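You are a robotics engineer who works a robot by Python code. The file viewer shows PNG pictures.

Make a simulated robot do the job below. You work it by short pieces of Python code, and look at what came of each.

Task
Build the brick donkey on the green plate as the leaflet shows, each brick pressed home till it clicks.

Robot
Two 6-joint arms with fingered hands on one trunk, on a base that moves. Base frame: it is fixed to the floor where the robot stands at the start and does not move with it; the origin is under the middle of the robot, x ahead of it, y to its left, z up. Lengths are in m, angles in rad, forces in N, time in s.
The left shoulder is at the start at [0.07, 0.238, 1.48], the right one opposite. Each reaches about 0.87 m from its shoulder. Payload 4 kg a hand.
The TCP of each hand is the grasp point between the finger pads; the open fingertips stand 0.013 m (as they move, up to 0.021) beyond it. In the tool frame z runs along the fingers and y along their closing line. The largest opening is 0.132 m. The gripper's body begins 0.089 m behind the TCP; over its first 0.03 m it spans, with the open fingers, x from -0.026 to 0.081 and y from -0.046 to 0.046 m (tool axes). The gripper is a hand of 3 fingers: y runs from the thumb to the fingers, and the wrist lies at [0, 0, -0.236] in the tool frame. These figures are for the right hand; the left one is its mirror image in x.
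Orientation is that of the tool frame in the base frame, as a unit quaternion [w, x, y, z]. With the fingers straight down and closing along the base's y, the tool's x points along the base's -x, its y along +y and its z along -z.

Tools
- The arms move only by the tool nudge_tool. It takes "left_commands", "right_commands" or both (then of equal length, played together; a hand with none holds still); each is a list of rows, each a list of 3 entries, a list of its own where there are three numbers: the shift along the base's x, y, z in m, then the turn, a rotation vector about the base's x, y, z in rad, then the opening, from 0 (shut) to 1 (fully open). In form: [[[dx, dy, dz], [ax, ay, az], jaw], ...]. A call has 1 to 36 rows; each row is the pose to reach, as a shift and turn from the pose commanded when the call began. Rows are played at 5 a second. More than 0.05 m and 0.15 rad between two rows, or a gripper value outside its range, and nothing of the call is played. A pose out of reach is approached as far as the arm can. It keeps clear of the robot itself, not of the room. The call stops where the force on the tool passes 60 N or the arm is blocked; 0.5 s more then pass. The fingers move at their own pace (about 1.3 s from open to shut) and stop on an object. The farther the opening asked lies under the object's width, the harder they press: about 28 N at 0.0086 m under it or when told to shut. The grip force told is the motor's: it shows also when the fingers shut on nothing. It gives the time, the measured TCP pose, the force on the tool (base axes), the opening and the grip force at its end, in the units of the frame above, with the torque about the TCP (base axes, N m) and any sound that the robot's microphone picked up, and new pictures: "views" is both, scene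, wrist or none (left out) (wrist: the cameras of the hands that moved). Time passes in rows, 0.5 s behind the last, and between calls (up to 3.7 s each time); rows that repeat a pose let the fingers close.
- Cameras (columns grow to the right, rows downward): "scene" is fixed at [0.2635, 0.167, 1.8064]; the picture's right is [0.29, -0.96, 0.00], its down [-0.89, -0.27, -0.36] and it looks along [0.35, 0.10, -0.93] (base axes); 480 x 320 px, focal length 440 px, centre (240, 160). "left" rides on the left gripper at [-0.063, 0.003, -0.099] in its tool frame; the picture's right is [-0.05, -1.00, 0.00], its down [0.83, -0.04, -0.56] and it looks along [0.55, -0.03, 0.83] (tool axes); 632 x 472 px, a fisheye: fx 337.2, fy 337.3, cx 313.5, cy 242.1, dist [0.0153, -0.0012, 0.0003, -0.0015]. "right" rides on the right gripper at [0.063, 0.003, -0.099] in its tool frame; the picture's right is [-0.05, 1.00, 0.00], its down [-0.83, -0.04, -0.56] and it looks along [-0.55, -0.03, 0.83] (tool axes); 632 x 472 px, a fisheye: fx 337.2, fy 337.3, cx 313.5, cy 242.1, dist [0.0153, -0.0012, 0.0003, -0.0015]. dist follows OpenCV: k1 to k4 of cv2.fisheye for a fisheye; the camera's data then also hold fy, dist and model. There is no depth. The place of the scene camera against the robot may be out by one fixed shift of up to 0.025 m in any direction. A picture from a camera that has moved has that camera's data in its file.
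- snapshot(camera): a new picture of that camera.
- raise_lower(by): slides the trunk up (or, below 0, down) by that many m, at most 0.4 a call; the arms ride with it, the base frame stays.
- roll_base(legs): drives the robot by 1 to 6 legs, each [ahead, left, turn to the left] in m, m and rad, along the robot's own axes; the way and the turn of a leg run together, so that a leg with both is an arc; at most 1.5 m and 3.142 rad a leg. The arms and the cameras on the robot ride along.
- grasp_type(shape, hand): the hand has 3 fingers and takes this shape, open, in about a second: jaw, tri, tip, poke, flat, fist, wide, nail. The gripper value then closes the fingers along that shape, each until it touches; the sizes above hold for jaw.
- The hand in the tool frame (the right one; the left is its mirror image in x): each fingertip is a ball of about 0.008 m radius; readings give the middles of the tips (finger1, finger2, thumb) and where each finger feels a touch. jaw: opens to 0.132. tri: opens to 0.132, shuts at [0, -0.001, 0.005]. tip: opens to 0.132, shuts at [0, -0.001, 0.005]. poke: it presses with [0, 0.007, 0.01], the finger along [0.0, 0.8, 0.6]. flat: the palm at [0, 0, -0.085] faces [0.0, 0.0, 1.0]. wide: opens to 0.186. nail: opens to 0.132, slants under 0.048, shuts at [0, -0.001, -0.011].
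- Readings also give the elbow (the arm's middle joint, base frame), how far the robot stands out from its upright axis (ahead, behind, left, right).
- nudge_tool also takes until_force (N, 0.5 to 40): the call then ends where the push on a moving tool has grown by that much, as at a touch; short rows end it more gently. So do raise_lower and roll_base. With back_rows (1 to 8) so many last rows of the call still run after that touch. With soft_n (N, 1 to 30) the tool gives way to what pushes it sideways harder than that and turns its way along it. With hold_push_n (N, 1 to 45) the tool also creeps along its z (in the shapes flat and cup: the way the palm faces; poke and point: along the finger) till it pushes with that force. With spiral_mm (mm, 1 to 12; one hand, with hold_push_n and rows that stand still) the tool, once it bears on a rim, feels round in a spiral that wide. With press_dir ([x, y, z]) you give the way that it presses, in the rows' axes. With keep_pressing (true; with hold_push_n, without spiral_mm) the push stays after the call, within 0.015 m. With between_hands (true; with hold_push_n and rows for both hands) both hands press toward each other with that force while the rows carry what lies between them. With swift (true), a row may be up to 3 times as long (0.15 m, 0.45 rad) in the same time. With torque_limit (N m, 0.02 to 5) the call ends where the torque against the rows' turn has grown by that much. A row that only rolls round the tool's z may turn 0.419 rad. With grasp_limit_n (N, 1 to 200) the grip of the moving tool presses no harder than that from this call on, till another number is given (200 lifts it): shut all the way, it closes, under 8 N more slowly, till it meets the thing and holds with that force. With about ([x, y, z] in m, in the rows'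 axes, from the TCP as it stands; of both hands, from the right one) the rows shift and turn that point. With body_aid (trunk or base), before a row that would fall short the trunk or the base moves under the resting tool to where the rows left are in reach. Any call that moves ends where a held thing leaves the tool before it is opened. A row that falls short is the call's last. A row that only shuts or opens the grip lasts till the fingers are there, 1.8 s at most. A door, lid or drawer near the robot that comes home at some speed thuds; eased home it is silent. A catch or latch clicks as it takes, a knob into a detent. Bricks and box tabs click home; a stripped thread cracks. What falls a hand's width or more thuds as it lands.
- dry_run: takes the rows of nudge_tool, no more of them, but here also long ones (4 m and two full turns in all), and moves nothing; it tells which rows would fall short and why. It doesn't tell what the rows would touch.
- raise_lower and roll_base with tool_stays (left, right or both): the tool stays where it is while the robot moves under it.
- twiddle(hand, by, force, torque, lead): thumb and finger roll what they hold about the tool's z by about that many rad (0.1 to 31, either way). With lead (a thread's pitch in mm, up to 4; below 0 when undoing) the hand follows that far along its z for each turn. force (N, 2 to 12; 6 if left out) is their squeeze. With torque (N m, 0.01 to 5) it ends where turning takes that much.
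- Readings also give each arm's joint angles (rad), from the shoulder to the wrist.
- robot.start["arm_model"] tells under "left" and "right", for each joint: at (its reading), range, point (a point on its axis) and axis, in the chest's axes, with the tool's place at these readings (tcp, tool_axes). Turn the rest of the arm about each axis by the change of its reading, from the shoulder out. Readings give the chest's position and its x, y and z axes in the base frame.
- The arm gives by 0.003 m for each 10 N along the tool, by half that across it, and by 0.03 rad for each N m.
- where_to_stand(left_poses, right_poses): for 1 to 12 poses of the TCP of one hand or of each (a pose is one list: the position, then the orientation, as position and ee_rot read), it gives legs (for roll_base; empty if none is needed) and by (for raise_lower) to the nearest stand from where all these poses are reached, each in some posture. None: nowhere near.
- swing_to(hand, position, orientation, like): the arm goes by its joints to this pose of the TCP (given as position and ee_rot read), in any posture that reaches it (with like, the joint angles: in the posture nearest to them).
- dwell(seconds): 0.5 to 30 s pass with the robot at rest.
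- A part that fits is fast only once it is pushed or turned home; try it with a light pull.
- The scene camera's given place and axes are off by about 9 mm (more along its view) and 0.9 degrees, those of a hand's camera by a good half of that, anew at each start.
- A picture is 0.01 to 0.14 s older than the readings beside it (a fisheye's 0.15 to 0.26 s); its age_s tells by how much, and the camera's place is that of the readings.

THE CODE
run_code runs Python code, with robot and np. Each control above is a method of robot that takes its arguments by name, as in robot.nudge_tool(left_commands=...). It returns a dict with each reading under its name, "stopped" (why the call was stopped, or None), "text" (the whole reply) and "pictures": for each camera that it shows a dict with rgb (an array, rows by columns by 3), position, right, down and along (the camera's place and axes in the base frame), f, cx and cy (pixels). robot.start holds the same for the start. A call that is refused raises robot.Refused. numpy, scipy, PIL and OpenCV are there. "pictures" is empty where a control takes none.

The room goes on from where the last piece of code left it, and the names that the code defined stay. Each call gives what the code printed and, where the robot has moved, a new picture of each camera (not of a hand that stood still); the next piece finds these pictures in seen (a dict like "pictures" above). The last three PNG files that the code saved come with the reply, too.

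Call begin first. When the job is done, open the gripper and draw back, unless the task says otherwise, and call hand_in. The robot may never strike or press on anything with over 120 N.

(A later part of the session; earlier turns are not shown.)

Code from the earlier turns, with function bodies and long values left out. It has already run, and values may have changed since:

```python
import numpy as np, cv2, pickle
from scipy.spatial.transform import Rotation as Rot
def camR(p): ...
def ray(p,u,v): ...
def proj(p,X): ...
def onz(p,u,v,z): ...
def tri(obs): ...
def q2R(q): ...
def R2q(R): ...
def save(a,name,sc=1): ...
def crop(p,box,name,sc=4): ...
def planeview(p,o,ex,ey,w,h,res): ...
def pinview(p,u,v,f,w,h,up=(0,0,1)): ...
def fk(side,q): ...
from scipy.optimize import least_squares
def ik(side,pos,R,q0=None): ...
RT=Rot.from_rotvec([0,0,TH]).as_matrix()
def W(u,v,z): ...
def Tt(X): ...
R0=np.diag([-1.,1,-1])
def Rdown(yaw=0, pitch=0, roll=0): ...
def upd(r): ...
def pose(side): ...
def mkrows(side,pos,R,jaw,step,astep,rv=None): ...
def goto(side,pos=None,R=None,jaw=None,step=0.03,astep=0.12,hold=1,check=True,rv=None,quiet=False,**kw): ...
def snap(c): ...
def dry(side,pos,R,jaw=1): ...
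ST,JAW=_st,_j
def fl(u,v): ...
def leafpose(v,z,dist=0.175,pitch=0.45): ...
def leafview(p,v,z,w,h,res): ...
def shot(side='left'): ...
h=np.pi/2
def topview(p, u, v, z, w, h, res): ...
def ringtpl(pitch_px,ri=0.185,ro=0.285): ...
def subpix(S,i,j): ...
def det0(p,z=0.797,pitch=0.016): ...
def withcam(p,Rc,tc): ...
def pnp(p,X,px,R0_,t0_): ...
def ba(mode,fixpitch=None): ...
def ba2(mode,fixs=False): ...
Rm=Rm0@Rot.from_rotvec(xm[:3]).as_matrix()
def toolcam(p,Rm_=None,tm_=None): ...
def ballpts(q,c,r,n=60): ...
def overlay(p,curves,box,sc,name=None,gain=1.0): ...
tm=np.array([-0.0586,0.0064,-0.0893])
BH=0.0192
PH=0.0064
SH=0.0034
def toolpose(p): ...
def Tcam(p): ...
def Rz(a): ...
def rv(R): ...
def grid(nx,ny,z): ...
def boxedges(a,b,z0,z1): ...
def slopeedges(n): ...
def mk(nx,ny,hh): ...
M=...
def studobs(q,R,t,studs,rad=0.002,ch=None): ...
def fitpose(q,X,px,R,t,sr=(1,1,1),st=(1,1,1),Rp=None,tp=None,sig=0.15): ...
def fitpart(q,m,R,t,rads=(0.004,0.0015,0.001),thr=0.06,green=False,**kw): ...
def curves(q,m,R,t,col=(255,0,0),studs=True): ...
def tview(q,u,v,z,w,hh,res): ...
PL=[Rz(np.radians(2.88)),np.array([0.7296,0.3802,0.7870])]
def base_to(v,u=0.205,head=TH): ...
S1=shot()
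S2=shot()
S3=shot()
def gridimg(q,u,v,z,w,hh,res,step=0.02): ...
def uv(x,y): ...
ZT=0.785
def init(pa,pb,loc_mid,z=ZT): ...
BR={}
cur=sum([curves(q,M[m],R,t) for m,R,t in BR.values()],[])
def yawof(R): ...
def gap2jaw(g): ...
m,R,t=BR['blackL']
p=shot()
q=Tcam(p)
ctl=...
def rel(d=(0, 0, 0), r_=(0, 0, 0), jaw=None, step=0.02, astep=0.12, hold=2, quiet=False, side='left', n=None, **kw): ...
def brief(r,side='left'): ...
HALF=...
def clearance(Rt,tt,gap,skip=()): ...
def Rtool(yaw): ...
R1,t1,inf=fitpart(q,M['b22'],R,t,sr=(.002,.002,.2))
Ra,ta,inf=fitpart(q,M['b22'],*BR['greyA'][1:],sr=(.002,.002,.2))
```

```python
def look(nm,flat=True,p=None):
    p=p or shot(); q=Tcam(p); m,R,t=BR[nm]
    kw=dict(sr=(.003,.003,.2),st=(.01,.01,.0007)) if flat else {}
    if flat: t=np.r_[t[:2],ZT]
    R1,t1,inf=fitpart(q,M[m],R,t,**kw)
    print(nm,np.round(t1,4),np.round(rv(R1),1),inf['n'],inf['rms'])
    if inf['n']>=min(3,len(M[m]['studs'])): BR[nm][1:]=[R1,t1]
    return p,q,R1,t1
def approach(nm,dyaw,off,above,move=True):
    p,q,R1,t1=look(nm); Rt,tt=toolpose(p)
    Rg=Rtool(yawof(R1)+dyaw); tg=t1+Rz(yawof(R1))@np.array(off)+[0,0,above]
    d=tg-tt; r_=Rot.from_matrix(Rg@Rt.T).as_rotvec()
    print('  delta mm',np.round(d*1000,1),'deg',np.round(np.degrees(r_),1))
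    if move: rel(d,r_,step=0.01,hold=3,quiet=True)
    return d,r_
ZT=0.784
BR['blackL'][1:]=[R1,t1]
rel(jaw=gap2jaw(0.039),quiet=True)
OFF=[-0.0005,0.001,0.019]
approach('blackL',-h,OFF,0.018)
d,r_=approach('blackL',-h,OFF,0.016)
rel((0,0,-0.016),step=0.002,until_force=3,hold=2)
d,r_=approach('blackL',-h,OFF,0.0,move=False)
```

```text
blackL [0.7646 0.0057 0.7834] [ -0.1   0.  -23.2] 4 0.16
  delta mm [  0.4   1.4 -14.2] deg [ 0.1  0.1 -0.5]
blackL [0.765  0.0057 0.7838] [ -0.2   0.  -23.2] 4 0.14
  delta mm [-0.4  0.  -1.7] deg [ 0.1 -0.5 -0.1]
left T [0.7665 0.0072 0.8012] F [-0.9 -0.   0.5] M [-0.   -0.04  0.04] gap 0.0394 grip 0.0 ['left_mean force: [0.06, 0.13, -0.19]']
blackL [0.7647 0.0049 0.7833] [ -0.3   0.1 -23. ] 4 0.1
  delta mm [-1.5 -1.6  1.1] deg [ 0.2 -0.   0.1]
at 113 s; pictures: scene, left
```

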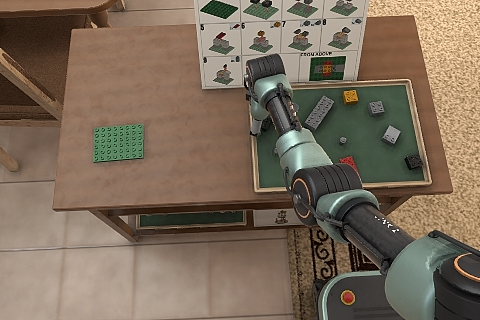

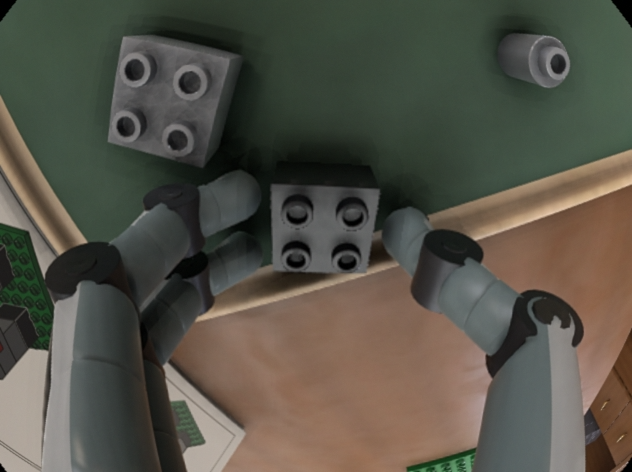

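```python
def intool(p,nm_model,R,t,**kw):
    q=Tcam(p); R1,t1,inf=fitpart(q,M[nm_model],R,t,**kw); Rt,tt=toolpose(p)
    return Rt.T@R1,Rt.T@(t1-tt),inf
def rep(tag):
    p=shot(); Rt,tt=toolpose(p)
    Rr,tr,inf=intool(p,'b22',*BR['blackL'][1:]); R2,t2,_=intool(p,'b22',*BR['greyA'][1:])
    Rn=Rtool(yawof(BR['blackL'][1])-h)
    print(tag,'black',np.round(Rn@tr*1000,2),'grey',np.round(Rn@t2*1000,2),'tool',np.round(tt,4))
rep('now'); upd(robot.dwell(seconds=1)); rep('dwell'); upd(robot.dwell(seconds=2)); rep('dwell')
rel((-0.001,0,0),hold=3,quiet=True); rep('u-1')
rel((0,-0.001,0),hold=3,quiet=True); rep('v-1')
rel((0,0,0.001),hold=3,quiet=True); rep('z+1')
upd(robot.dwell(seconds=2)); rep('dwell')
```

```text
now black [ -1.54  -2.96 -17.79] grey [ 25.37 -57.59 -17.92] tool [0.7661 0.0077 0.8012]
dwell black [ -1.1   -3.16 -17.18] grey [ 25.66 -57.48 -17.29] tool [0.7661 0.0076 0.8012]
dwell black [ -1.06  -3.21 -17.18] grey [ 25.6  -57.6  -17.34] tool [0.7661 0.0076 0.8012]
u-1 black [  0.47  -2.08 -17.67] grey [ 27.44 -56.58 -17.91] tool [0.7638 0.0061 0.8024]
v-1 black [  0.22  -2.09 -17.92] grey [ 27.14 -56.74 -18.02] tool [0.7638 0.0063 0.8025]
z+1 black [ -0.56  -1.93 -19.42] grey [ 26.31 -56.51 -19.57] tool [0.7646 0.0064 0.8038]
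dwell black [ -0.58  -2.12 -19.33] grey [ 26.53 -56.64 -19.7 ] tool [0.7646 0.0064 0.8038]
at 121 s; pictures: scene
```

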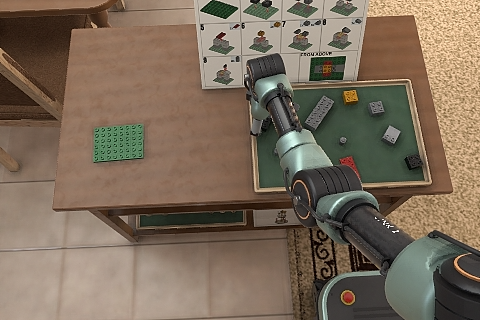

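```python
rel((0,0,0.022),step=0.004,hold=3,quiet=True)
def meas():
    p=shot(); q=Tcam(p); Rt,tt=toolpose(p)
    X=[];px=[]
    for nm in ('blackL','greyA'):
        m,R,t=BR[nm]; R1,t1,inf=fitpart(q,M[m],R,t); X.append(M[m]['studs']@R.T+t); px.append(inf['o'][:,:2])
    X=np.vstack(X); px=np.vstack(px); c=X.mean(0)
    R,t,e=fitpose(q,X-c,px,np.eye(3),c)
    return R.T@(tt-t)+c, R.T@Rt, tt, Tt(p['tp']), Rt
m0=meas(); cum=np.zeros(3)
def test(d,hold=3,**kw):
    global cum
    rel(d,hold=hold,quiet=True,**kw); cum=cum+d; m=meas()
    print(np.array(d)*1000,'err vis',np.round((m[0]-m0[0]-cum)*1000,2),'err read',np.round((m[2]-m0[2]-cum)*1000,2),'rot',np.round(rv(m[4]@m0[4].T),2))
for i in range(3): test(np.zeros(3))
for i in range(4): test(np.array([0.0003,0,0]))
for i in range(4): test(np.array([0,0,0.001]))
for i in range(4): test(np.array([0,0,-0.001]))
for i in range(3): test(np.array([0,-0.0005,0]))
```

```text
[0. 0. 0.] err vis [ 0.25 -0.07  0.03] err read [ 0.03 -0.11  0.05] rot [-0. -0. -0.]
[0. 0. 0.] err vis [ 0.21 -0.05 -0.06] err read [-0.04 -0.15  0.  ] rot [-0. -0. -0.]
[0. 0. 0.] err vis [ 0.22 -0.04 -0.02] err read [-0.03 -0.1   0.  ] rot [-0. -0. -0.]
[0.3 0.  0. ] err vis [-0.22  0.03 -0.52] err read [-0.86  0.51 -0.2 ] rot [-0. -0. -0.]
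[0.3 0.  0. ] err vis [ 0.37 -1.   -0.83] err read [-0.73 -0.45 -0.18] rot [-0.09 -0.02 -0.01]
[0.3 0.  0. ] err vis [-0.29 -0.84 -0.51] err read [-1.09 -0.26 -0.28] rot [-0.03  0.01 -0.01]
[0.3 0.  0. ] err vis [ 0.37 -0.64 -1.1 ] err read [-0.96 -0.39 -1.13] rot [-0.07  0.03 -0.  ]
[0. 0. 1.] err vis [ 0.08 -0.92 -1.22] err read [-0.99 -0.43 -0.59] rot [0.01 0.02 0.01]
[0. 0. 1.] err vis [ 0.49 -1.9  -1.03] err read [ 0.01 -0.82  0.33] rot [-0.01  0.01 -0.03]
[0. 0. 1.] err vis [ 0.01 -1.58 -1.3 ] err read [-0.29 -0.6  -0.26] rot [-0.01  0.02 -0.03]
[0. 0. 1.] err vis [-0.4  -1.59 -0.95] err read [-0.82 -1.02 -1.  ] rot [-0.03  0.06 -0.02]
[ 0.  0. -1.] err vis [-0.5  -1.48 -0.48] err read [-1.   -0.96 -0.5 ] rot [-0.03  0.06 -0.03]
[ 0.  0. -1.] err vis [ 0.67 -1.25 -0.88] err read [-0.44 -1.71 -0.11] rot [-0.07 -0.04  0.  ]
[ 0.  0. -1.] err vis [ 0.23 -1.27 -0.75] err read [ 0.15 -2.02  0.39] rot [-0.    0.01 -0.04]
[ 0.  0. -1.] err vis [ 1.35 -0.92 -0.87] err read [ 0.11 -1.   -0.34] rot [-0.03  0.02 -0.03]
[ 0.  -0.5  0. ] err vis [ 1.42 -0.57 -0.66] err read [ 0.11 -0.5  -0.34] rot [-0.03  0.02 -0.03]
[ 0.  -0.5  0. ] err vis [ 1.26 -0.97 -1.09] err read [ 0.48 -0.78 -1.62] rot [-0.02 -0.   -0.  ]
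[ 0.  -0.5  0. ] err vis [ 1.21 -0.5  -1.15] err read [ 0.47 -0.28 -1.57] rot [-0.02 -0.    0.  ]
at 139 s; pictures: scene, left
```

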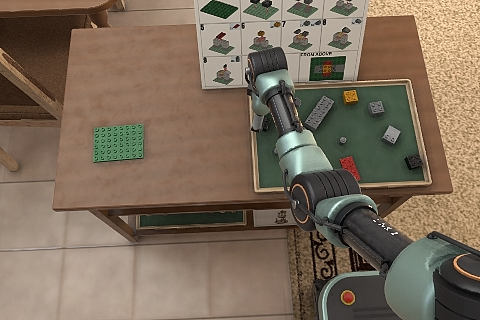

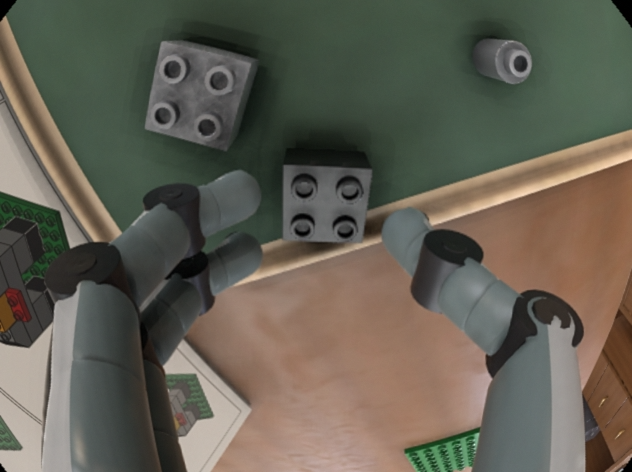

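```python
def settle(nm,dyaw,off,above,tol=0.0008,n=5):
    for i in range(n):
        d,r_=approach(nm,dyaw,off,above,move=False)
        if np.abs(d).max()<tol and np.abs(r_).max()<0.012: return True
        if np.abs(r_).max()<0.005: r_=r_*0
        rel(d,r_,step=0.005,hold=3,quiet=True)
    return False
settle('blackL',-h,OFF,0.014)
rel((0,0,-0.014),step=0.002,until_force=3,hold=2)
settle('blackL',-h,OFF,0.0)
r=rel(jaw=0.0,hold=4); print(r['text'])
G0=shot()
r=rel((0,0,0.03),step=0.005,hold=3)
G=shot()
Rt,tt=toolpose(G0); Rh,th_,inf=intool(G0,'b22',*BR['blackL'][1:]); print(np.round(th_*1000,2),np.round(rv(Rh@Rz(-h)@R0.T),2),inf['rms'])
Rt,tt=toolpose(G); Rh,th_,inf=intool(G,'b22',Rt@Rh,Rt@th_+tt); print(np.round(th_*1000,2),np.round(rv(Rh@Rz(-h)@R0.T),2),inf['rms'])
overlay(G,curves(toolcam(G),M['b22'],Rh,th_),(220,130,420,310),6,'a.png',1.3);
```

```text
blackL [0.7648 0.0052 0.7833] [ -0.4   0.1 -23.1] 4 0.14
  delta mm [-2.   1.7 -7.9] deg [0.1 0.  0. ]
blackL [0.765  0.0047 0.7837] [ -0.5   0.1 -23.2] 4 0.13
  delta mm [-0.5  0.  -0.2] deg [ 0.1  0.  -0.1]
left T [0.7649 0.0055 0.8035] F [-0.3  0.7 -0.3] M [-0.01 -0.02 -0.04] gap 0.0394 grip 0.0 ['left_mean force: [0.0, -0.13, 0.13]']
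blackL [0.7648 0.0042 0.7842] [ -0.5   0.1 -23.2] 4 0.07
  delta mm [-0.4  0.2  0. ] deg [0.1 0.1 0. ]
left T [0.7646 0.0055 0.8031] F [-0.  -0.3 -0.1] M [-0.01  0.01 -0.02] gap 0.0269 grip 27.9 ['left_mean force: [0.09, 0.2, 0.04]', 'left_touch: [[-0.0118, 0.0164, 0.0051], [0.0117, 0.0174, 0.0049], [-0.0005, -0.015, 0.004]]']
t: 144.1
left_position: [0.7203, 0.2566, 0.8031]
left_ee_rot: [0.001, 0.731, 0.683, 0.0]
left_wrist_force: [0.1, -0.3, -0.1]
left_mean force: [0.09, 0.2, 0.04]
left_ft_torque: [-0.01, 0.01, -0.02]
left_finger_gap: 0.0269
left_grip_force: 27.9
left_shape: jaw
left_fingertips: [[-0.0113, 0.0219, 0.0048], [0.0118, 0.022, 0.0048], [0.0002, -0.0206, 0.0037]]
left_touch: [[-0.0118, 0.0164, 0.0051], [0.0117, 0.0174, 0.0049], [-0.0005, -0.015, 0.004]]
left_joint angles: [0.597, 0.3, 0.0, 0.759, 0.253, -1.382, -0.635]
left_elbow: [0.4629, 0.0855, 1.1233]
right_position: [0.7971, -0.4978, 0.9115]
right_ee_rot: [-0.003, -0.166, 0.986, 0.001]
right_wrist_force: [0.2, -0.3, -0.1]
right_mean force: [0.03, 0.15, 0.05]
right_ft_torque: [0.02, -0.01, 0.03]
right_finger_gap: 0.1318
right_grip_force: 0.0
right_shape: jaw
right_fingertips: [[0.0119, 0.0742, 0.0046], [-0.0115, 0.0738, 0.0051], [0.0003, -0.0746, 0.0043]]
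right_joint angles: [-0.084, 0.452, 0.0, 2.018, 0.48, -1.89, -1.358]
right_elbow: [0.5257, -0.6473, 1.0692]
left joints allow a turn about the tool's z of: [2.269, -3.491]
trunk travel left (down, up): [-0.806, 0.134]
robot x, y, heading: [0.3276, -0.3193, 0.344]
stands out: [0.629, 0.269, 0.45, 0.446]
chest position: [0.3305, -0.3161, 1.3648]
chest axes: [[0.9404, 0.34, -0.0023], [-0.34, 0.9404, 0.0], [0.0022, 0.0008, 1.0]]
left T [0.7653 0.0065 0.8322] F [-0.2  0.2 -0.4] M [ 0.02  0.   -0.02] gap 0.0269 grip 28.3 ['left_mean force: [-0.25, 0.02, -0.14]', 'left_touch: [[-0.012, 0.0174, 0.005], [0.012, 0.0172, 0.0055], [0.0004, -0.0151, 0.0036]]']
[-0.67  0.23 18.27] [ 1.62 -0.29  0.07] 0.05
[-0.62  0.23 18.38] [ 1.67 -0.34  0.1 ] 0.07
at 146 s; pictures: scene, left, a.png
```

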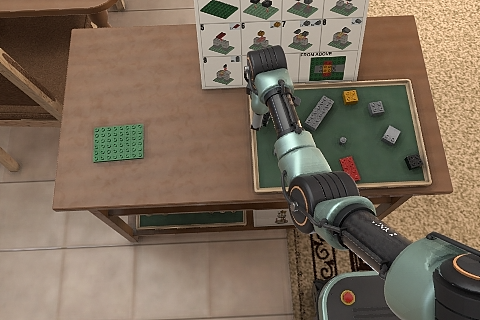

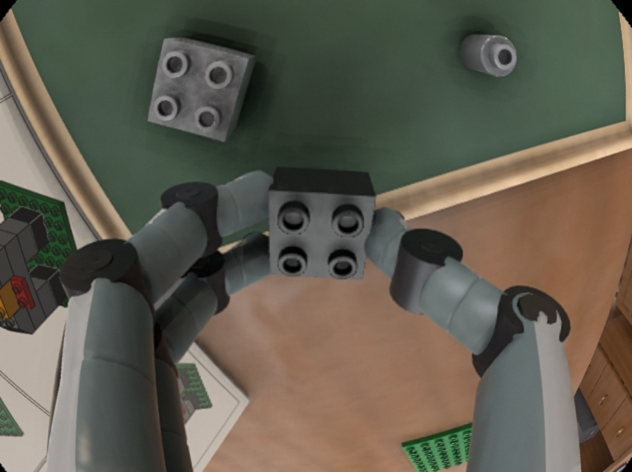

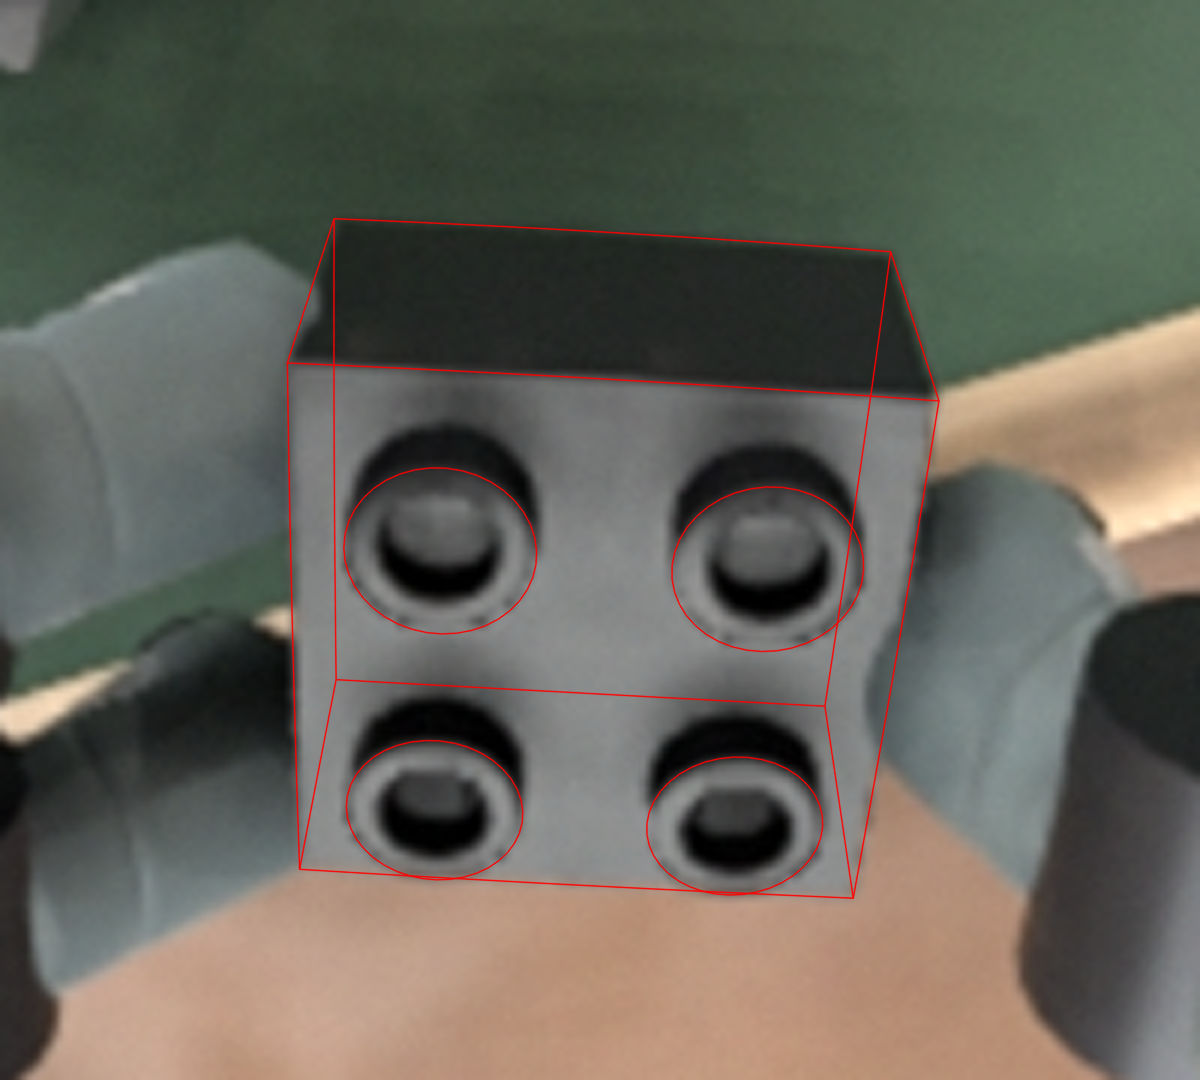

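```python
plc = r'''
HELD={}; BUILT=[]
def grab_fit(nm,p,R=None,t=None,**kw):
    m=BR[nm][0]; Rh,th_,inf=intool(p,m,BR[nm][1] if R is None else R,BR[nm][2] if t is None else t,**kw)
    HELD.update(nm=nm,m=m,R=Rh,t=th_); print('in hand',np.round(th_*1000,2),'tilt',np.round(np.degrees(np.cross([0,0,-1],Rh[:,2])),2),'yaw',round(np.degrees(yawof(Rh)),2),inf['n'],inf['rms'])
HKW=dict()
def state(p=None,refit=True,platekw={}):
    p=p or shot(); q=Tcam(p); Rt,tt=toolpose(p)
    Rp,tp,ip=fitpart(q,M['plate'],*PL,green=True,rads=(0.005,0.0015,0.001),**platekw)
    assert ip['n']>=8 and ip['rms']<0.35,(ip['n'],ip['rms'])
    ib=dict(n=0,rms=0)
    if refit:
        Rh,th_,ib=fitpart(toolcam(p),M[HELD['m']],HELD['R'],HELD['t'],rads=(0.003,0.001),**HKW)
    else: Rh,th_=HELD['R'],HELD['t']
    Rb=Rp.T@Rt@Rh; tb=Rp.T@(Rt@th_+tt-tp)
    return dict(p=p,q=q,Rt=Rt,tt=tt,Rp=Rp,tp=tp,Rh=Rh,th=th_,Rb=Rb,tb=tb,ip=ip,ib=ib)
def report(s_,tgt,tag=''):
    e=s_['tb']-tgt[1]; er=rv(s_['Rb']@Rz(tgt[0]).T)
    print(tag,'err mm',np.round(e*1000,2),'deg',np.round(er,2),'| hand',np.round(s_['th']*1000,2),s_['ib']['n'],s_['ib']['rms'],'| plate',np.round(s_['tp'],4),round(rv(s_['Rp'])[2],2),s_['ip']['n'],s_['ip']['rms'])
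    return e,er
def delta(s_,tgt,above):
    Rp=s_['Rp']; Rd=Rp@Rz(tgt[0])@s_['Rb'].T@Rp.T
    bw=Rp@s_['tb']+s_['tp']; gw=Rp@(np.array(tgt[1])+[0,0,above])+s_['tp']
    return gw+Rd@(s_['tt']-bw)-s_['tt'],Rot.from_matrix(Rd).as_rotvec(),gw-bw
def align(tgt,above,tol=0.0004,ztol=0.001,atol=0.4,n=8,**kw):
    for i in range(n):
        s_=state(**kw); e,er=report(s_,tgt,'align')
        if np.abs(e[:2]).max()<tol and abs(e[2]-above)<ztol and np.abs(er).max()<atol: return s_
        if i==n-1: break
        d,r_,dp=delta(s_,tgt,above)
        if np.abs(er).max()<atol*0.7: d,r_=dp,r_*0
        rel(d,r_,step=0.005,hold=3,quiet=True)
    return s_
def show(s_,tgt=None,name='a.png',box=(200,110,440,330),sc=5,gain=1.2):
    q=s_['q']; cur=curves(toolcam(s_['p']),M[HELD['m']],s_['Rh'],s_['th'])
    if tgt is not None: cur+=curves(q,M[HELD['m']],s_['Rp']@Rz(tgt[0]),s_['Rp']@np.array(tgt[1])+s_['tp'],(0,255,255),False)
    overlay(q,cur,box,sc,name,gain)
def hoverpose(tgt,above):
    Rt=PL[0]@Rz(tgt[0])@HELD['R'].T; tt=PL[0]@(np.array(tgt[1])+[0,0,above])+PL[1]-Rt@HELD['t']
    return RT@tt,RT@Rt
'''
exec(plc)
HELD.update(nm='blackL',m='b22',R=Rh,t=th_)
goto('left',W(0.70,-0.05,0.91),Rdown(-h))
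base_to(0.04)
TG=(0.0,np.array([0,0.032,0]))
goto('left',*hoverpose(TG,0.04),hold=3)
s_=align(TG,0.012,tol=0.001,n=4); show(s_,TG)
```

```text
left T [ 0.702  -0.0517  0.9142] F [-0.3 -0.6 -0.6] M [-0.02 -0.    0.03] gap 0.0269 grip 28.2 ['left_touch: [[-0.0111, 0.0167, 0.0054], [0.0118, 0.0157, 0.0047], [0.0003, -0.016, 0.0036]]']
base [0.204 0.028] 0.35 None L [0.699 0.391 0.913] gap 0.0269
left T [0.7273 0.4092 0.8451] F [-0.3 -0.2 -0.5] M [0.01 0.02 0.  ] gap 0.0269 grip 27.7 ['left_mean force: [0.26, 0.26, -0.32]', 'left_touch: [[-0.0123, 0.016, 0.0049], [0.0124, 0.0156, 0.0048], [-0.0002, -0.0153, 0.0041]]']
align err mm [-0.5  -3.04 41.37] deg [-1.2   0.29  0.32] | hand [-1.52 -0.17 17.97] 4 0.09 | plate [0.7295 0.3788 0.7859] 2.93 27 0.16
align err mm [-0.86 -0.34 12.35] deg [-0.03 -0.25  0.07] | hand [-1.51 -0.17 17.94] 4 0.07 | plate [0.7293 0.3801 0.786 ] 2.98 23 0.27
at 154 s; pictures: scene, right, left, a.png
```

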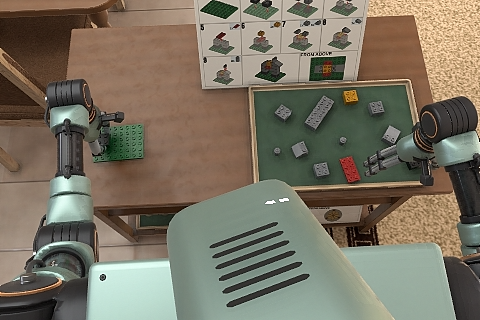

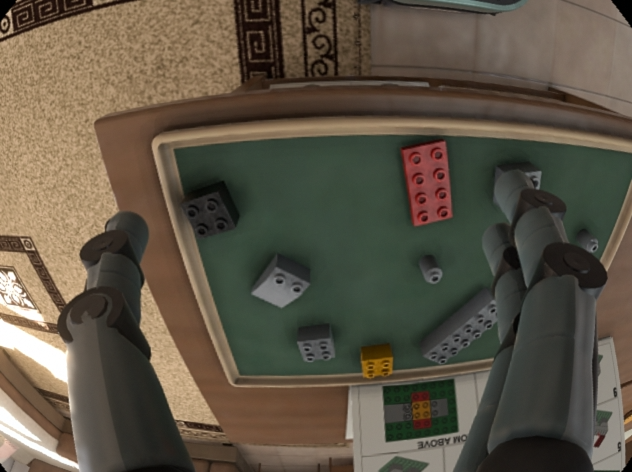

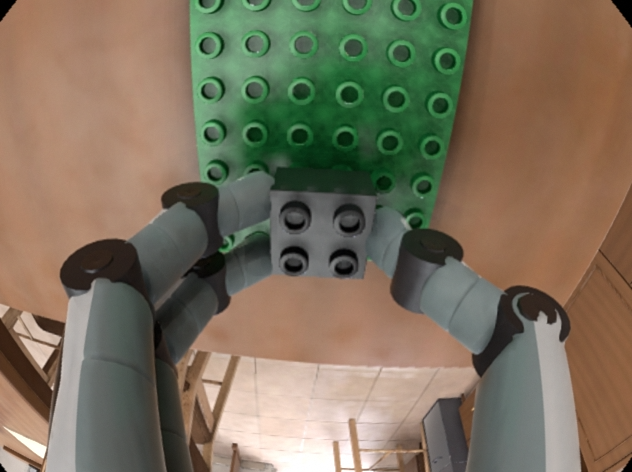

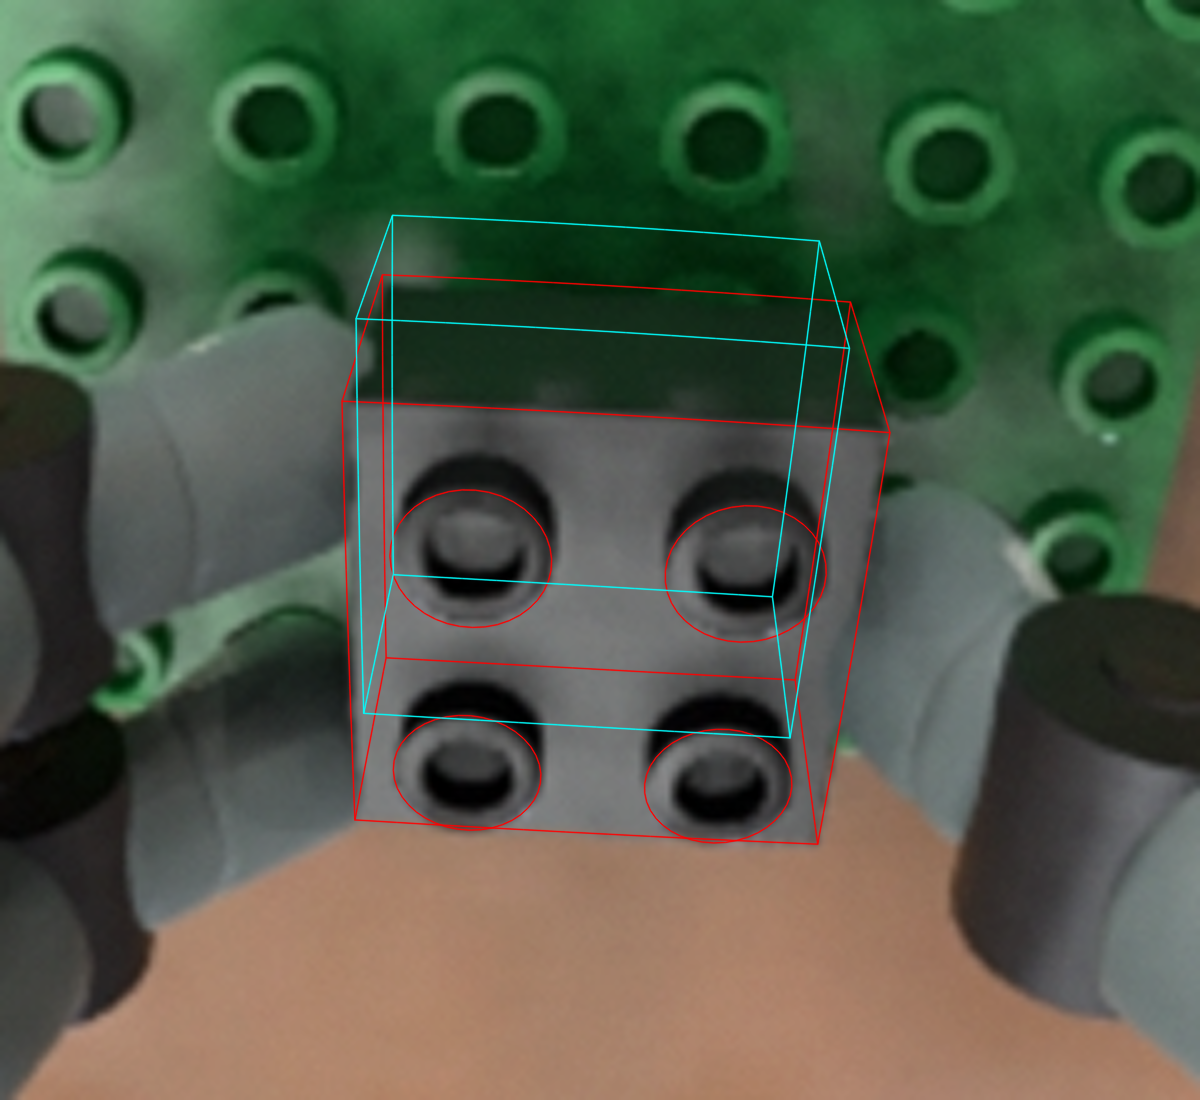

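```python
edg = r'''
from scipy.spatial import ConvexHull
from scipy.ndimage import map_coordinates, gaussian_filter
def segdist(P0,P1,a,b,n=14):
    # least distance from segments P0->P1[i] to points sampled on a-b
    D=P1-P0; L=(D*D).sum(1); out=np.full(len(P1),9.)
    for k in np.linspace(0,1,n):
        c=a+(b-a)*k; s=np.clip(((c-P0)*D).sum(1)/L,0,1)
        out=np.minimum(out,np.linalg.norm(P0+D*s[:,None]-c,axis=1))
    return out
def fingercaps(p,q):
    # capsules in the frame of q
    Rt=camR(q)@Rm.T; tt=q['position']-Rt@tm; out=[]
    for t in p['tips']:
        t=np.array(t); sg=np.sign(t[1]); k=t+[0,sg*0.022,-0.014]
        out+=[(Rt@t+tt,Rt@k+tt,0.0088),(Rt@k+tt,Rt@(k+[0,sg*0.012,-0.06])+tt,0.012)]
    return out
def edgesamples(q,m,R,t,occ=(),ds=0.0015):
    P=[];Dr=[]
    for a,b in m['edges']:
        a,b=np.array(a),np.array(b); L=np.linalg.norm(b-a); n=int((L-0.003)/ds)+1
        if L<0.003: continue
        for s in np.linspace(0.0015,L-0.0015,n): P.append(a+(b-a)*s/L); Dr.append((b-a)/L)
    P=np.array(P);Dr=np.array(Dr); c=R.T@(q['position']-t)
    if 'hull' not in m: m['hull']=ConvexHull(np.array(m['edges']).reshape(-1,3)).equations
    V=c-P; V/=np.linalg.norm(V,axis=1)[:,None]
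    eq=m['hull']; onf=np.abs(P@eq[:,:3].T+eq[:,3])<1e-6; cosv=V@eq[:,:3].T
    ok=(onf&(cosv>0.10)).any(1)
    for s_ in m['studs']: ok&=segdist(c,P,s_-[0,0,SH-0.002],s_,2)>0.0052
    for a,b,r_ in occ: ok&=segdist(c,P,R.T@(a-t),R.T@(b-t))>r_
    return P[ok],Dr[ok]
def edgeobs(q,P,Dr,R,t,rad):
    if '_sm' not in q: q['_sm']=[gaussian_filter(q['rgb'][...,k].astype(np.float32),0.5) for k in range(3)]
    a=proj(q,P@R.T+t); b=proj(q,(P+Dr*0.0005)@R.T+t); tg=b-a; tg/=np.linalg.norm(tg,axis=1)[:,None]; nr=np.c_[-tg[:,1],tg[:,0]]
    ss=np.arange(-rad-0.75,rad+0.76,0.25); al=np.array([-1.5,-.5,.5,1.5])
    X=a[:,None,None,:]+ss[None,:,None,None]*nr[:,None,None,:]+al[None,None,:,None]*tg[:,None,None,:]
    I=np.stack([map_coordinates(ch,[X[...,1],X[...,0]],order=3,mode='nearest').mean(2) for ch in q['_sm']],-1)
    G=np.linalg.norm(I[:,4:]-I[:,:-4],axis=-1); s2=ss[2:-2]
    k=G.argmax(1); ok=(k>0)&(k<len(s2)-1)&(a[:,0]>4)&(a[:,0]<627)&(a[:,1]>4)&(a[:,1]<467); k=np.clip(k,1,len(s2)-2); i=np.arange(len(k))
    g0,g1,g2=G[i,k-1],G[i,k],G[i,k+1]; off=s2[k]+0.25*(g2-g0)/2/np.maximum(2*g1-g0-g2,1e-6)
    ok&=g1>6
    return a+off[:,None]*nr,nr,ok,g1
def fitfull(q,m,R,t,occ=(),rads=((0.003,3),(0.0012,1.5),(0.001,1.0)),sr=(1,1,1),st=(1,1,1),thr=0.05,sigs=0.3,pre=True):
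    Rp,tp=R,t
    if pre and len(m['studs'])>=2:
        R,t,_=fitpart(q,m,R,t,rads=(rads[0][0],),sr=np.minimum(sr,(.01,.01,.1)),st=np.minimum(st,.002))
    for rs,re in rads:
        o=studobs(q,R,t,m['studs'],min(rs,0.0015)); oks=o[:,2]>thr
        P,Dr=edgesamples(q,m,R,t,occ); px,nr,ok,g=edgeobs(q,P,Dr,R,t,re); P,px,nr,g=P[ok],px[ok],nr[ok],g[ok]
        sg=np.sqrt(0.35**2+(5/g)**2)
        def f(x):
            Rn=Rot.from_rotvec(x[:3]).as_matrix()@R; tn=t+x[3:]
            e=np.r_[((proj(q,P@Rn.T+tn)-px)*nr).sum(1)/sg,(proj(q,m['studs'][oks]@Rn.T+tn)-o[oks,:2]).ravel()/sigs]
            e=np.sign(e)*np.sqrt(np.log1p(e*e))
            return np.r_[e,Rot.from_matrix(Rn@Rp.T).as_rotvec()/sr,(tn-tp)/st]
        r=least_squares(f,np.zeros(6),x_scale=[1,1,1,.05,.05,.05])
        R=Rot.from_rotvec(r.x[:3]).as_matrix()@R; t=t+r.x[3:]
    e=((proj(q,P@R.T+t)-px)*nr).sum(1)
    return R,t,dict(n=len(P),rms=round(float(np.median(np.abs(e))*1.48),2),px=px,o=o,ns=int(oks.sum()))
def heldfit(p,R,t,m=None,**kw):
    q=toolcam(p); return fitfull(q,M[m or HELD['m']],R,t,occ=fingercaps(p,q),**kw)
'''
exec(edg)
for p in (G0,G,s_['p']):
    R_,t_,inf=heldfit(p,HELD['R'],HELD['t']); print(np.round(t_*1000,2),np.round(rv(R_@Rz(-h)@R0.T),2),inf['n'],inf['rms'])
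cur=curves(toolcam(p),M['b22'],R_,t_)+[(np.array([x,x+0.15]),(255,255,0)) for x in inf['px']]
overlay(p,cur,(240,150,400,300),8,'a.png',1.4);
```

```text
[-0.5   0.18 18.55] [ 1.69 -0.16  0.02] 71 0.34
[-2.200e-01  1.000e-02  1.889e+01] [ 2.14 -0.   -0.12] 85 0.25
[-0.23 -0.52 19.01] [ 2.7   0.14 -0.66] 68 0.35
at 154 s; pictures: a.png
```

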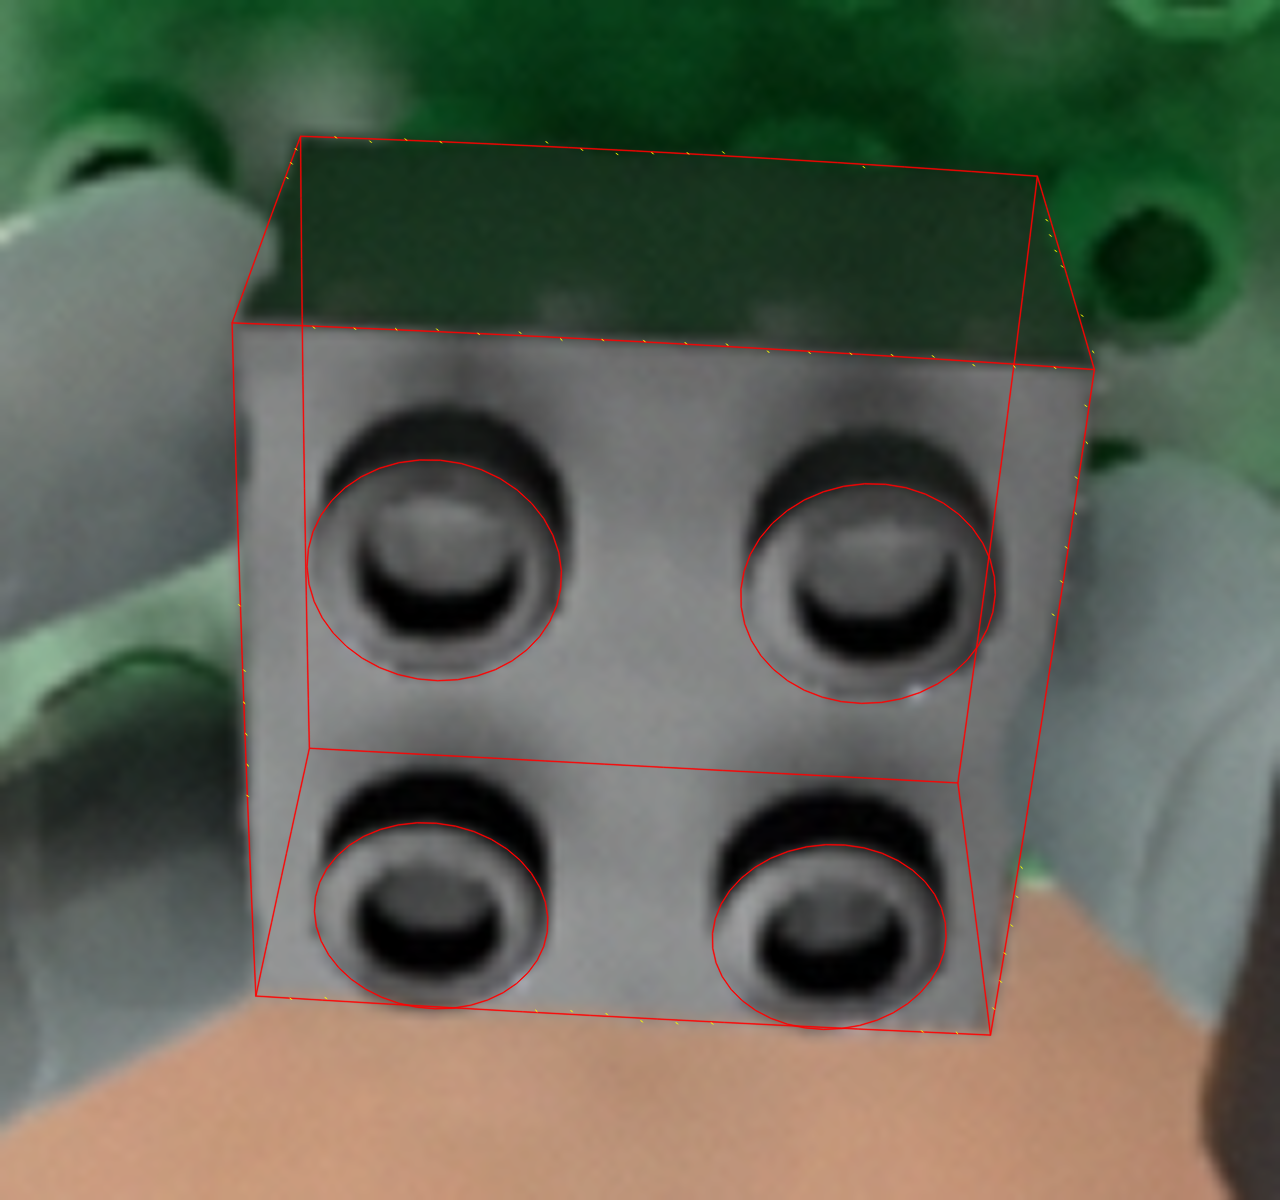

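```python
plc=plc.replace("Rh,th_,ib=fitpart(toolcam(p),M[HELD['m']],HELD['R'],HELD['t'],rads=(0.003,0.001),**HKW)","Rh,th_,ib=heldfit(p,HELD['R'],HELD['t'],**HKW)")
_H=dict(HELD); exec(plc); HELD.update(_H); HKW=dict(sr=(.01,.01,.01),st=(.001,.001,.001))
HELD['R'],HELD['t'],_=heldfit(G,HELD['R'],HELD['t'])
s_=align(TG,0.006)
r=rel((0,0,-0.008),step=0.0008,until_force=3,hold=0)
upd(robot.dwell(seconds=0.5)); s_=state(); report(s_,TG,'touch'); show(s_,TG)
```

```text
align err mm [-1.09  1.01 11.26] deg [1.7  0.18 0.46] | hand [-0.19 -0.44 19.05] 71 0.32 | plate [0.7293 0.3801 0.786 ] 2.98 23 0.27
align err mm [ 0.13 -1.14  6.33] deg [-0.04 -0.07 -0.04] | hand [-0.39 -0.45 18.84] 63 0.32 | plate [0.7289 0.3808 0.7856] 2.92 21 0.29
align err mm [0.33 0.46 6.24] deg [-0.02 -0.11 -0.14] | hand [-0.49 -0.46 18.73] 62 0.29 | plate [0.7291 0.3807 0.7858] 2.95 23 0.29
align err mm [0.33 0.53 6.09] deg [ 0.04 -0.04 -0.07] | hand [-0.33 -0.46 18.89] 65 0.32 | plate [0.7291 0.3808 0.7857] 2.92 22 0.26
align err mm [ 0.4  -0.07  6.12] deg [ 0.02 -0.04 -0.06] | hand [-0.41 -0.49 18.81] 61 0.32 | plate [0.7291 0.3807 0.7858] 2.93 22 0.28
left T [0.7285 0.4125 0.8072] F [-0.2 -0.6  0.1] M [0.03 0.02 0.  ] gap 0.0269 grip 28.4 ['left_touch: [[-0.0127, 0.0158, 0.0053], [0.0123, 0.0164, 0.0059], [-0.0001, -0.0153, 0.0042]]', "stopped in row 8 (left hand): the force on the tool changed by as much as was asked; the commanded pose now lies on the row's line, as far along as the tool got"]
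touch err mm [-0.27  0.51  2.42] deg [ 0.17 -0.32  0.15] | hand [-0.42 -0.51 18.71] 58 0.29 | plate [0.7303 0.3798 0.7865] 2.56 21 0.27
at 161 s; pictures: scene, left, a.png
```

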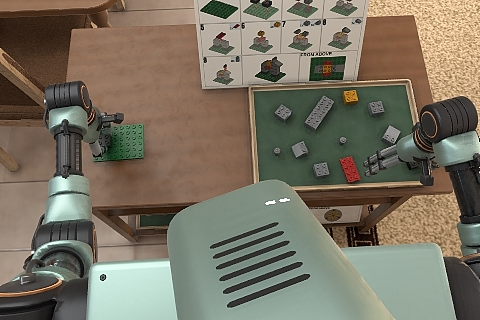

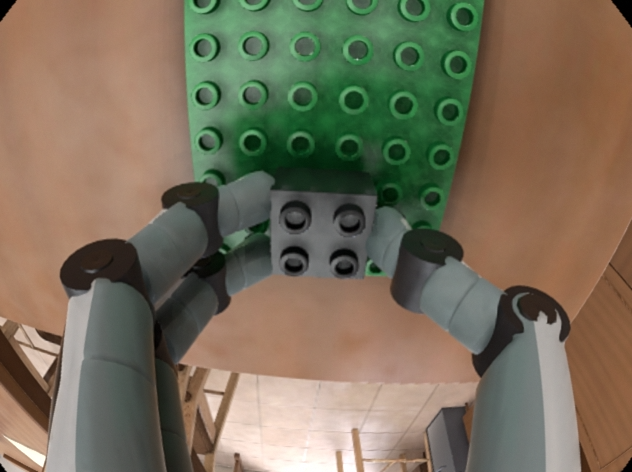

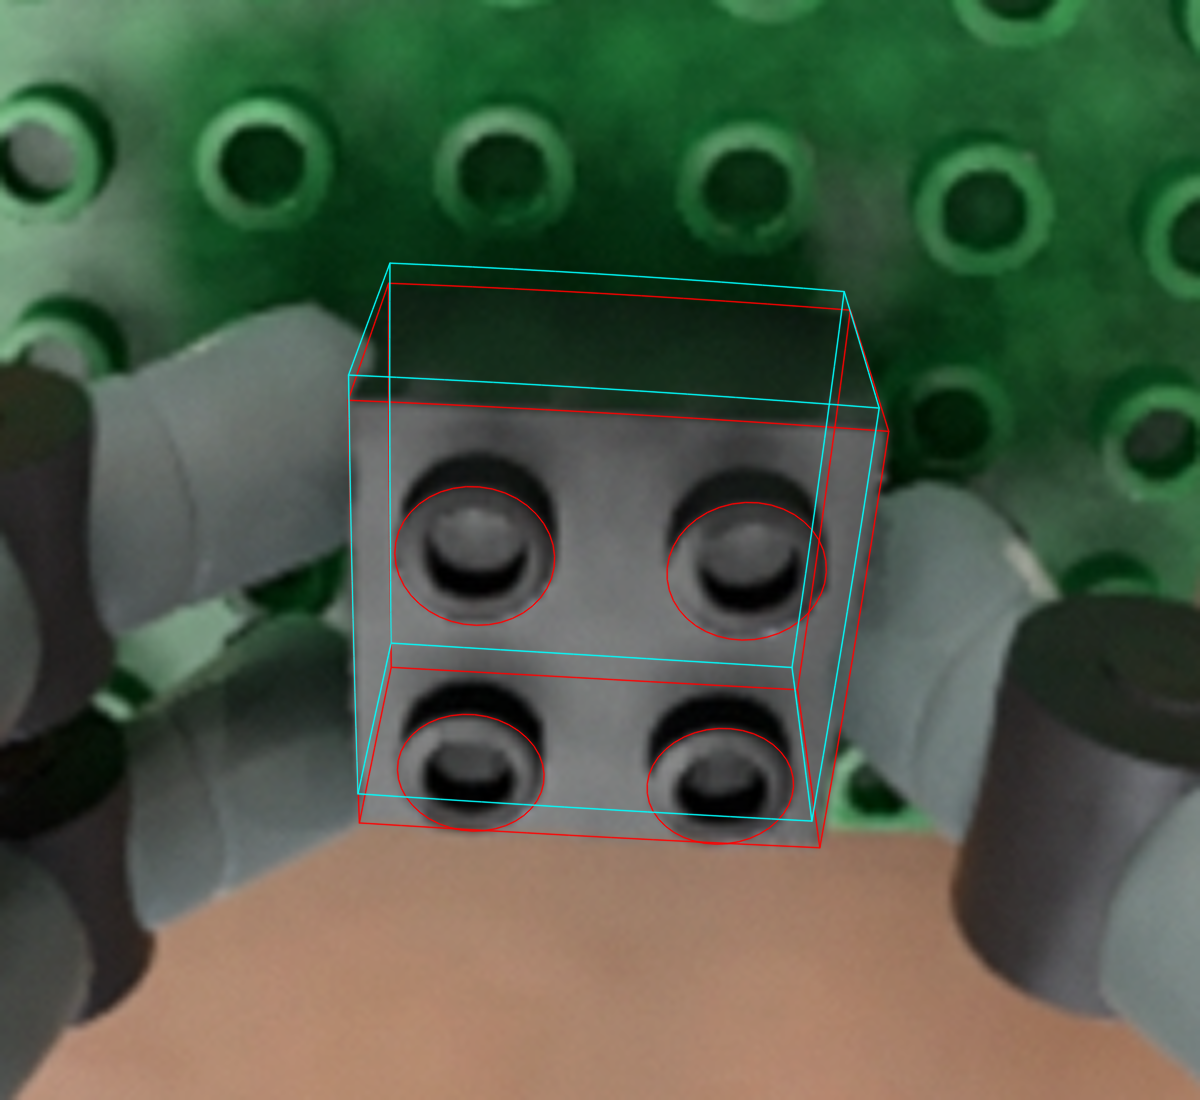

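```python
r=rel(hold=9,hold_push_n=15,press_dir=[0,0,-1]); 
s_=state(); report(s_,TG,'pressed'); show(s_,TG)
```

```text
left T [0.7272 0.4119 0.8059] F [-2.6 -1.9 14.1] M [-0.05  0.2   0.04] gap 0.0264 grip 28.1 ['left_mean force: [-2.1, -1.46, 13.63]', 'left_touch: [[-0.0122, 0.0155, 0.004], [0.0116, 0.015, 0.0036], [-0.0003, -0.0161, 0.0059]]']
pressed err mm [-0.14  0.56  1.59] deg [-0.23 -1.73  0.11] | hand [-0.45 -0.77 18.29] 58 0.42 | plate [0.7287 0.3795 0.7862] 2.66 20 0.24
at 163 s; pictures: scene, a.png
```

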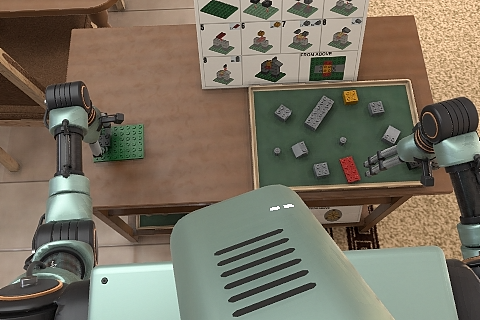

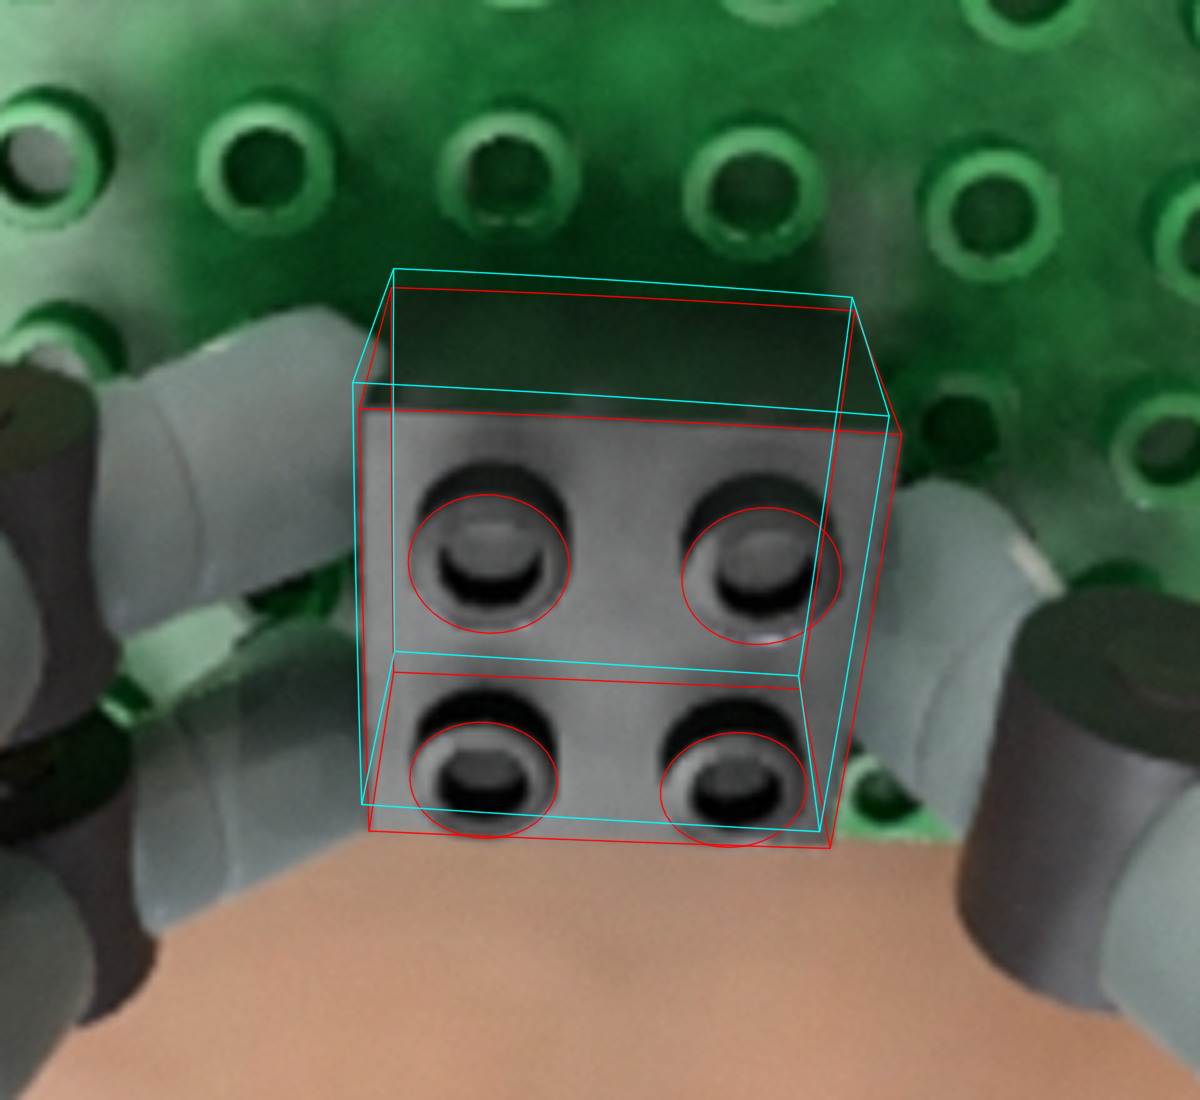

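```python
r=rel(hold=9,hold_push_n=25,press_dir=[0,0,-1]); 
s_=state(); report(s_,TG,'pressed'); show(s_,TG); print(r['left_fingertips'])
```

```text
left T [0.7275 0.4137 0.8046] F [-4.7 -0.3 24.5] M [-0.04  0.4  -0.02] gap 0.0293 grip 27.7 ['left_mean force: [-4.54, -2.19, 23.15]', 'left_touch: [[-0.0116, 0.0162, 0.0045], [0.0112, 0.0169, 0.0044], [-0.0003, -0.0183, 0.0058]]']
pressed err mm [0.05 0.84 0.88] deg [ 0.18 -0.16 -0.05] | hand [-0.26 -0.33 17.59] 59 0.33 | plate [0.7289 0.3803 0.7859] 2.56 20 0.26
[[-0.012, 0.0201, 0.003], [0.0117, 0.0208, 0.0041], [-0.0001, -0.0211, 0.0033]]
at 165 s; pictures: scene, a.png
```

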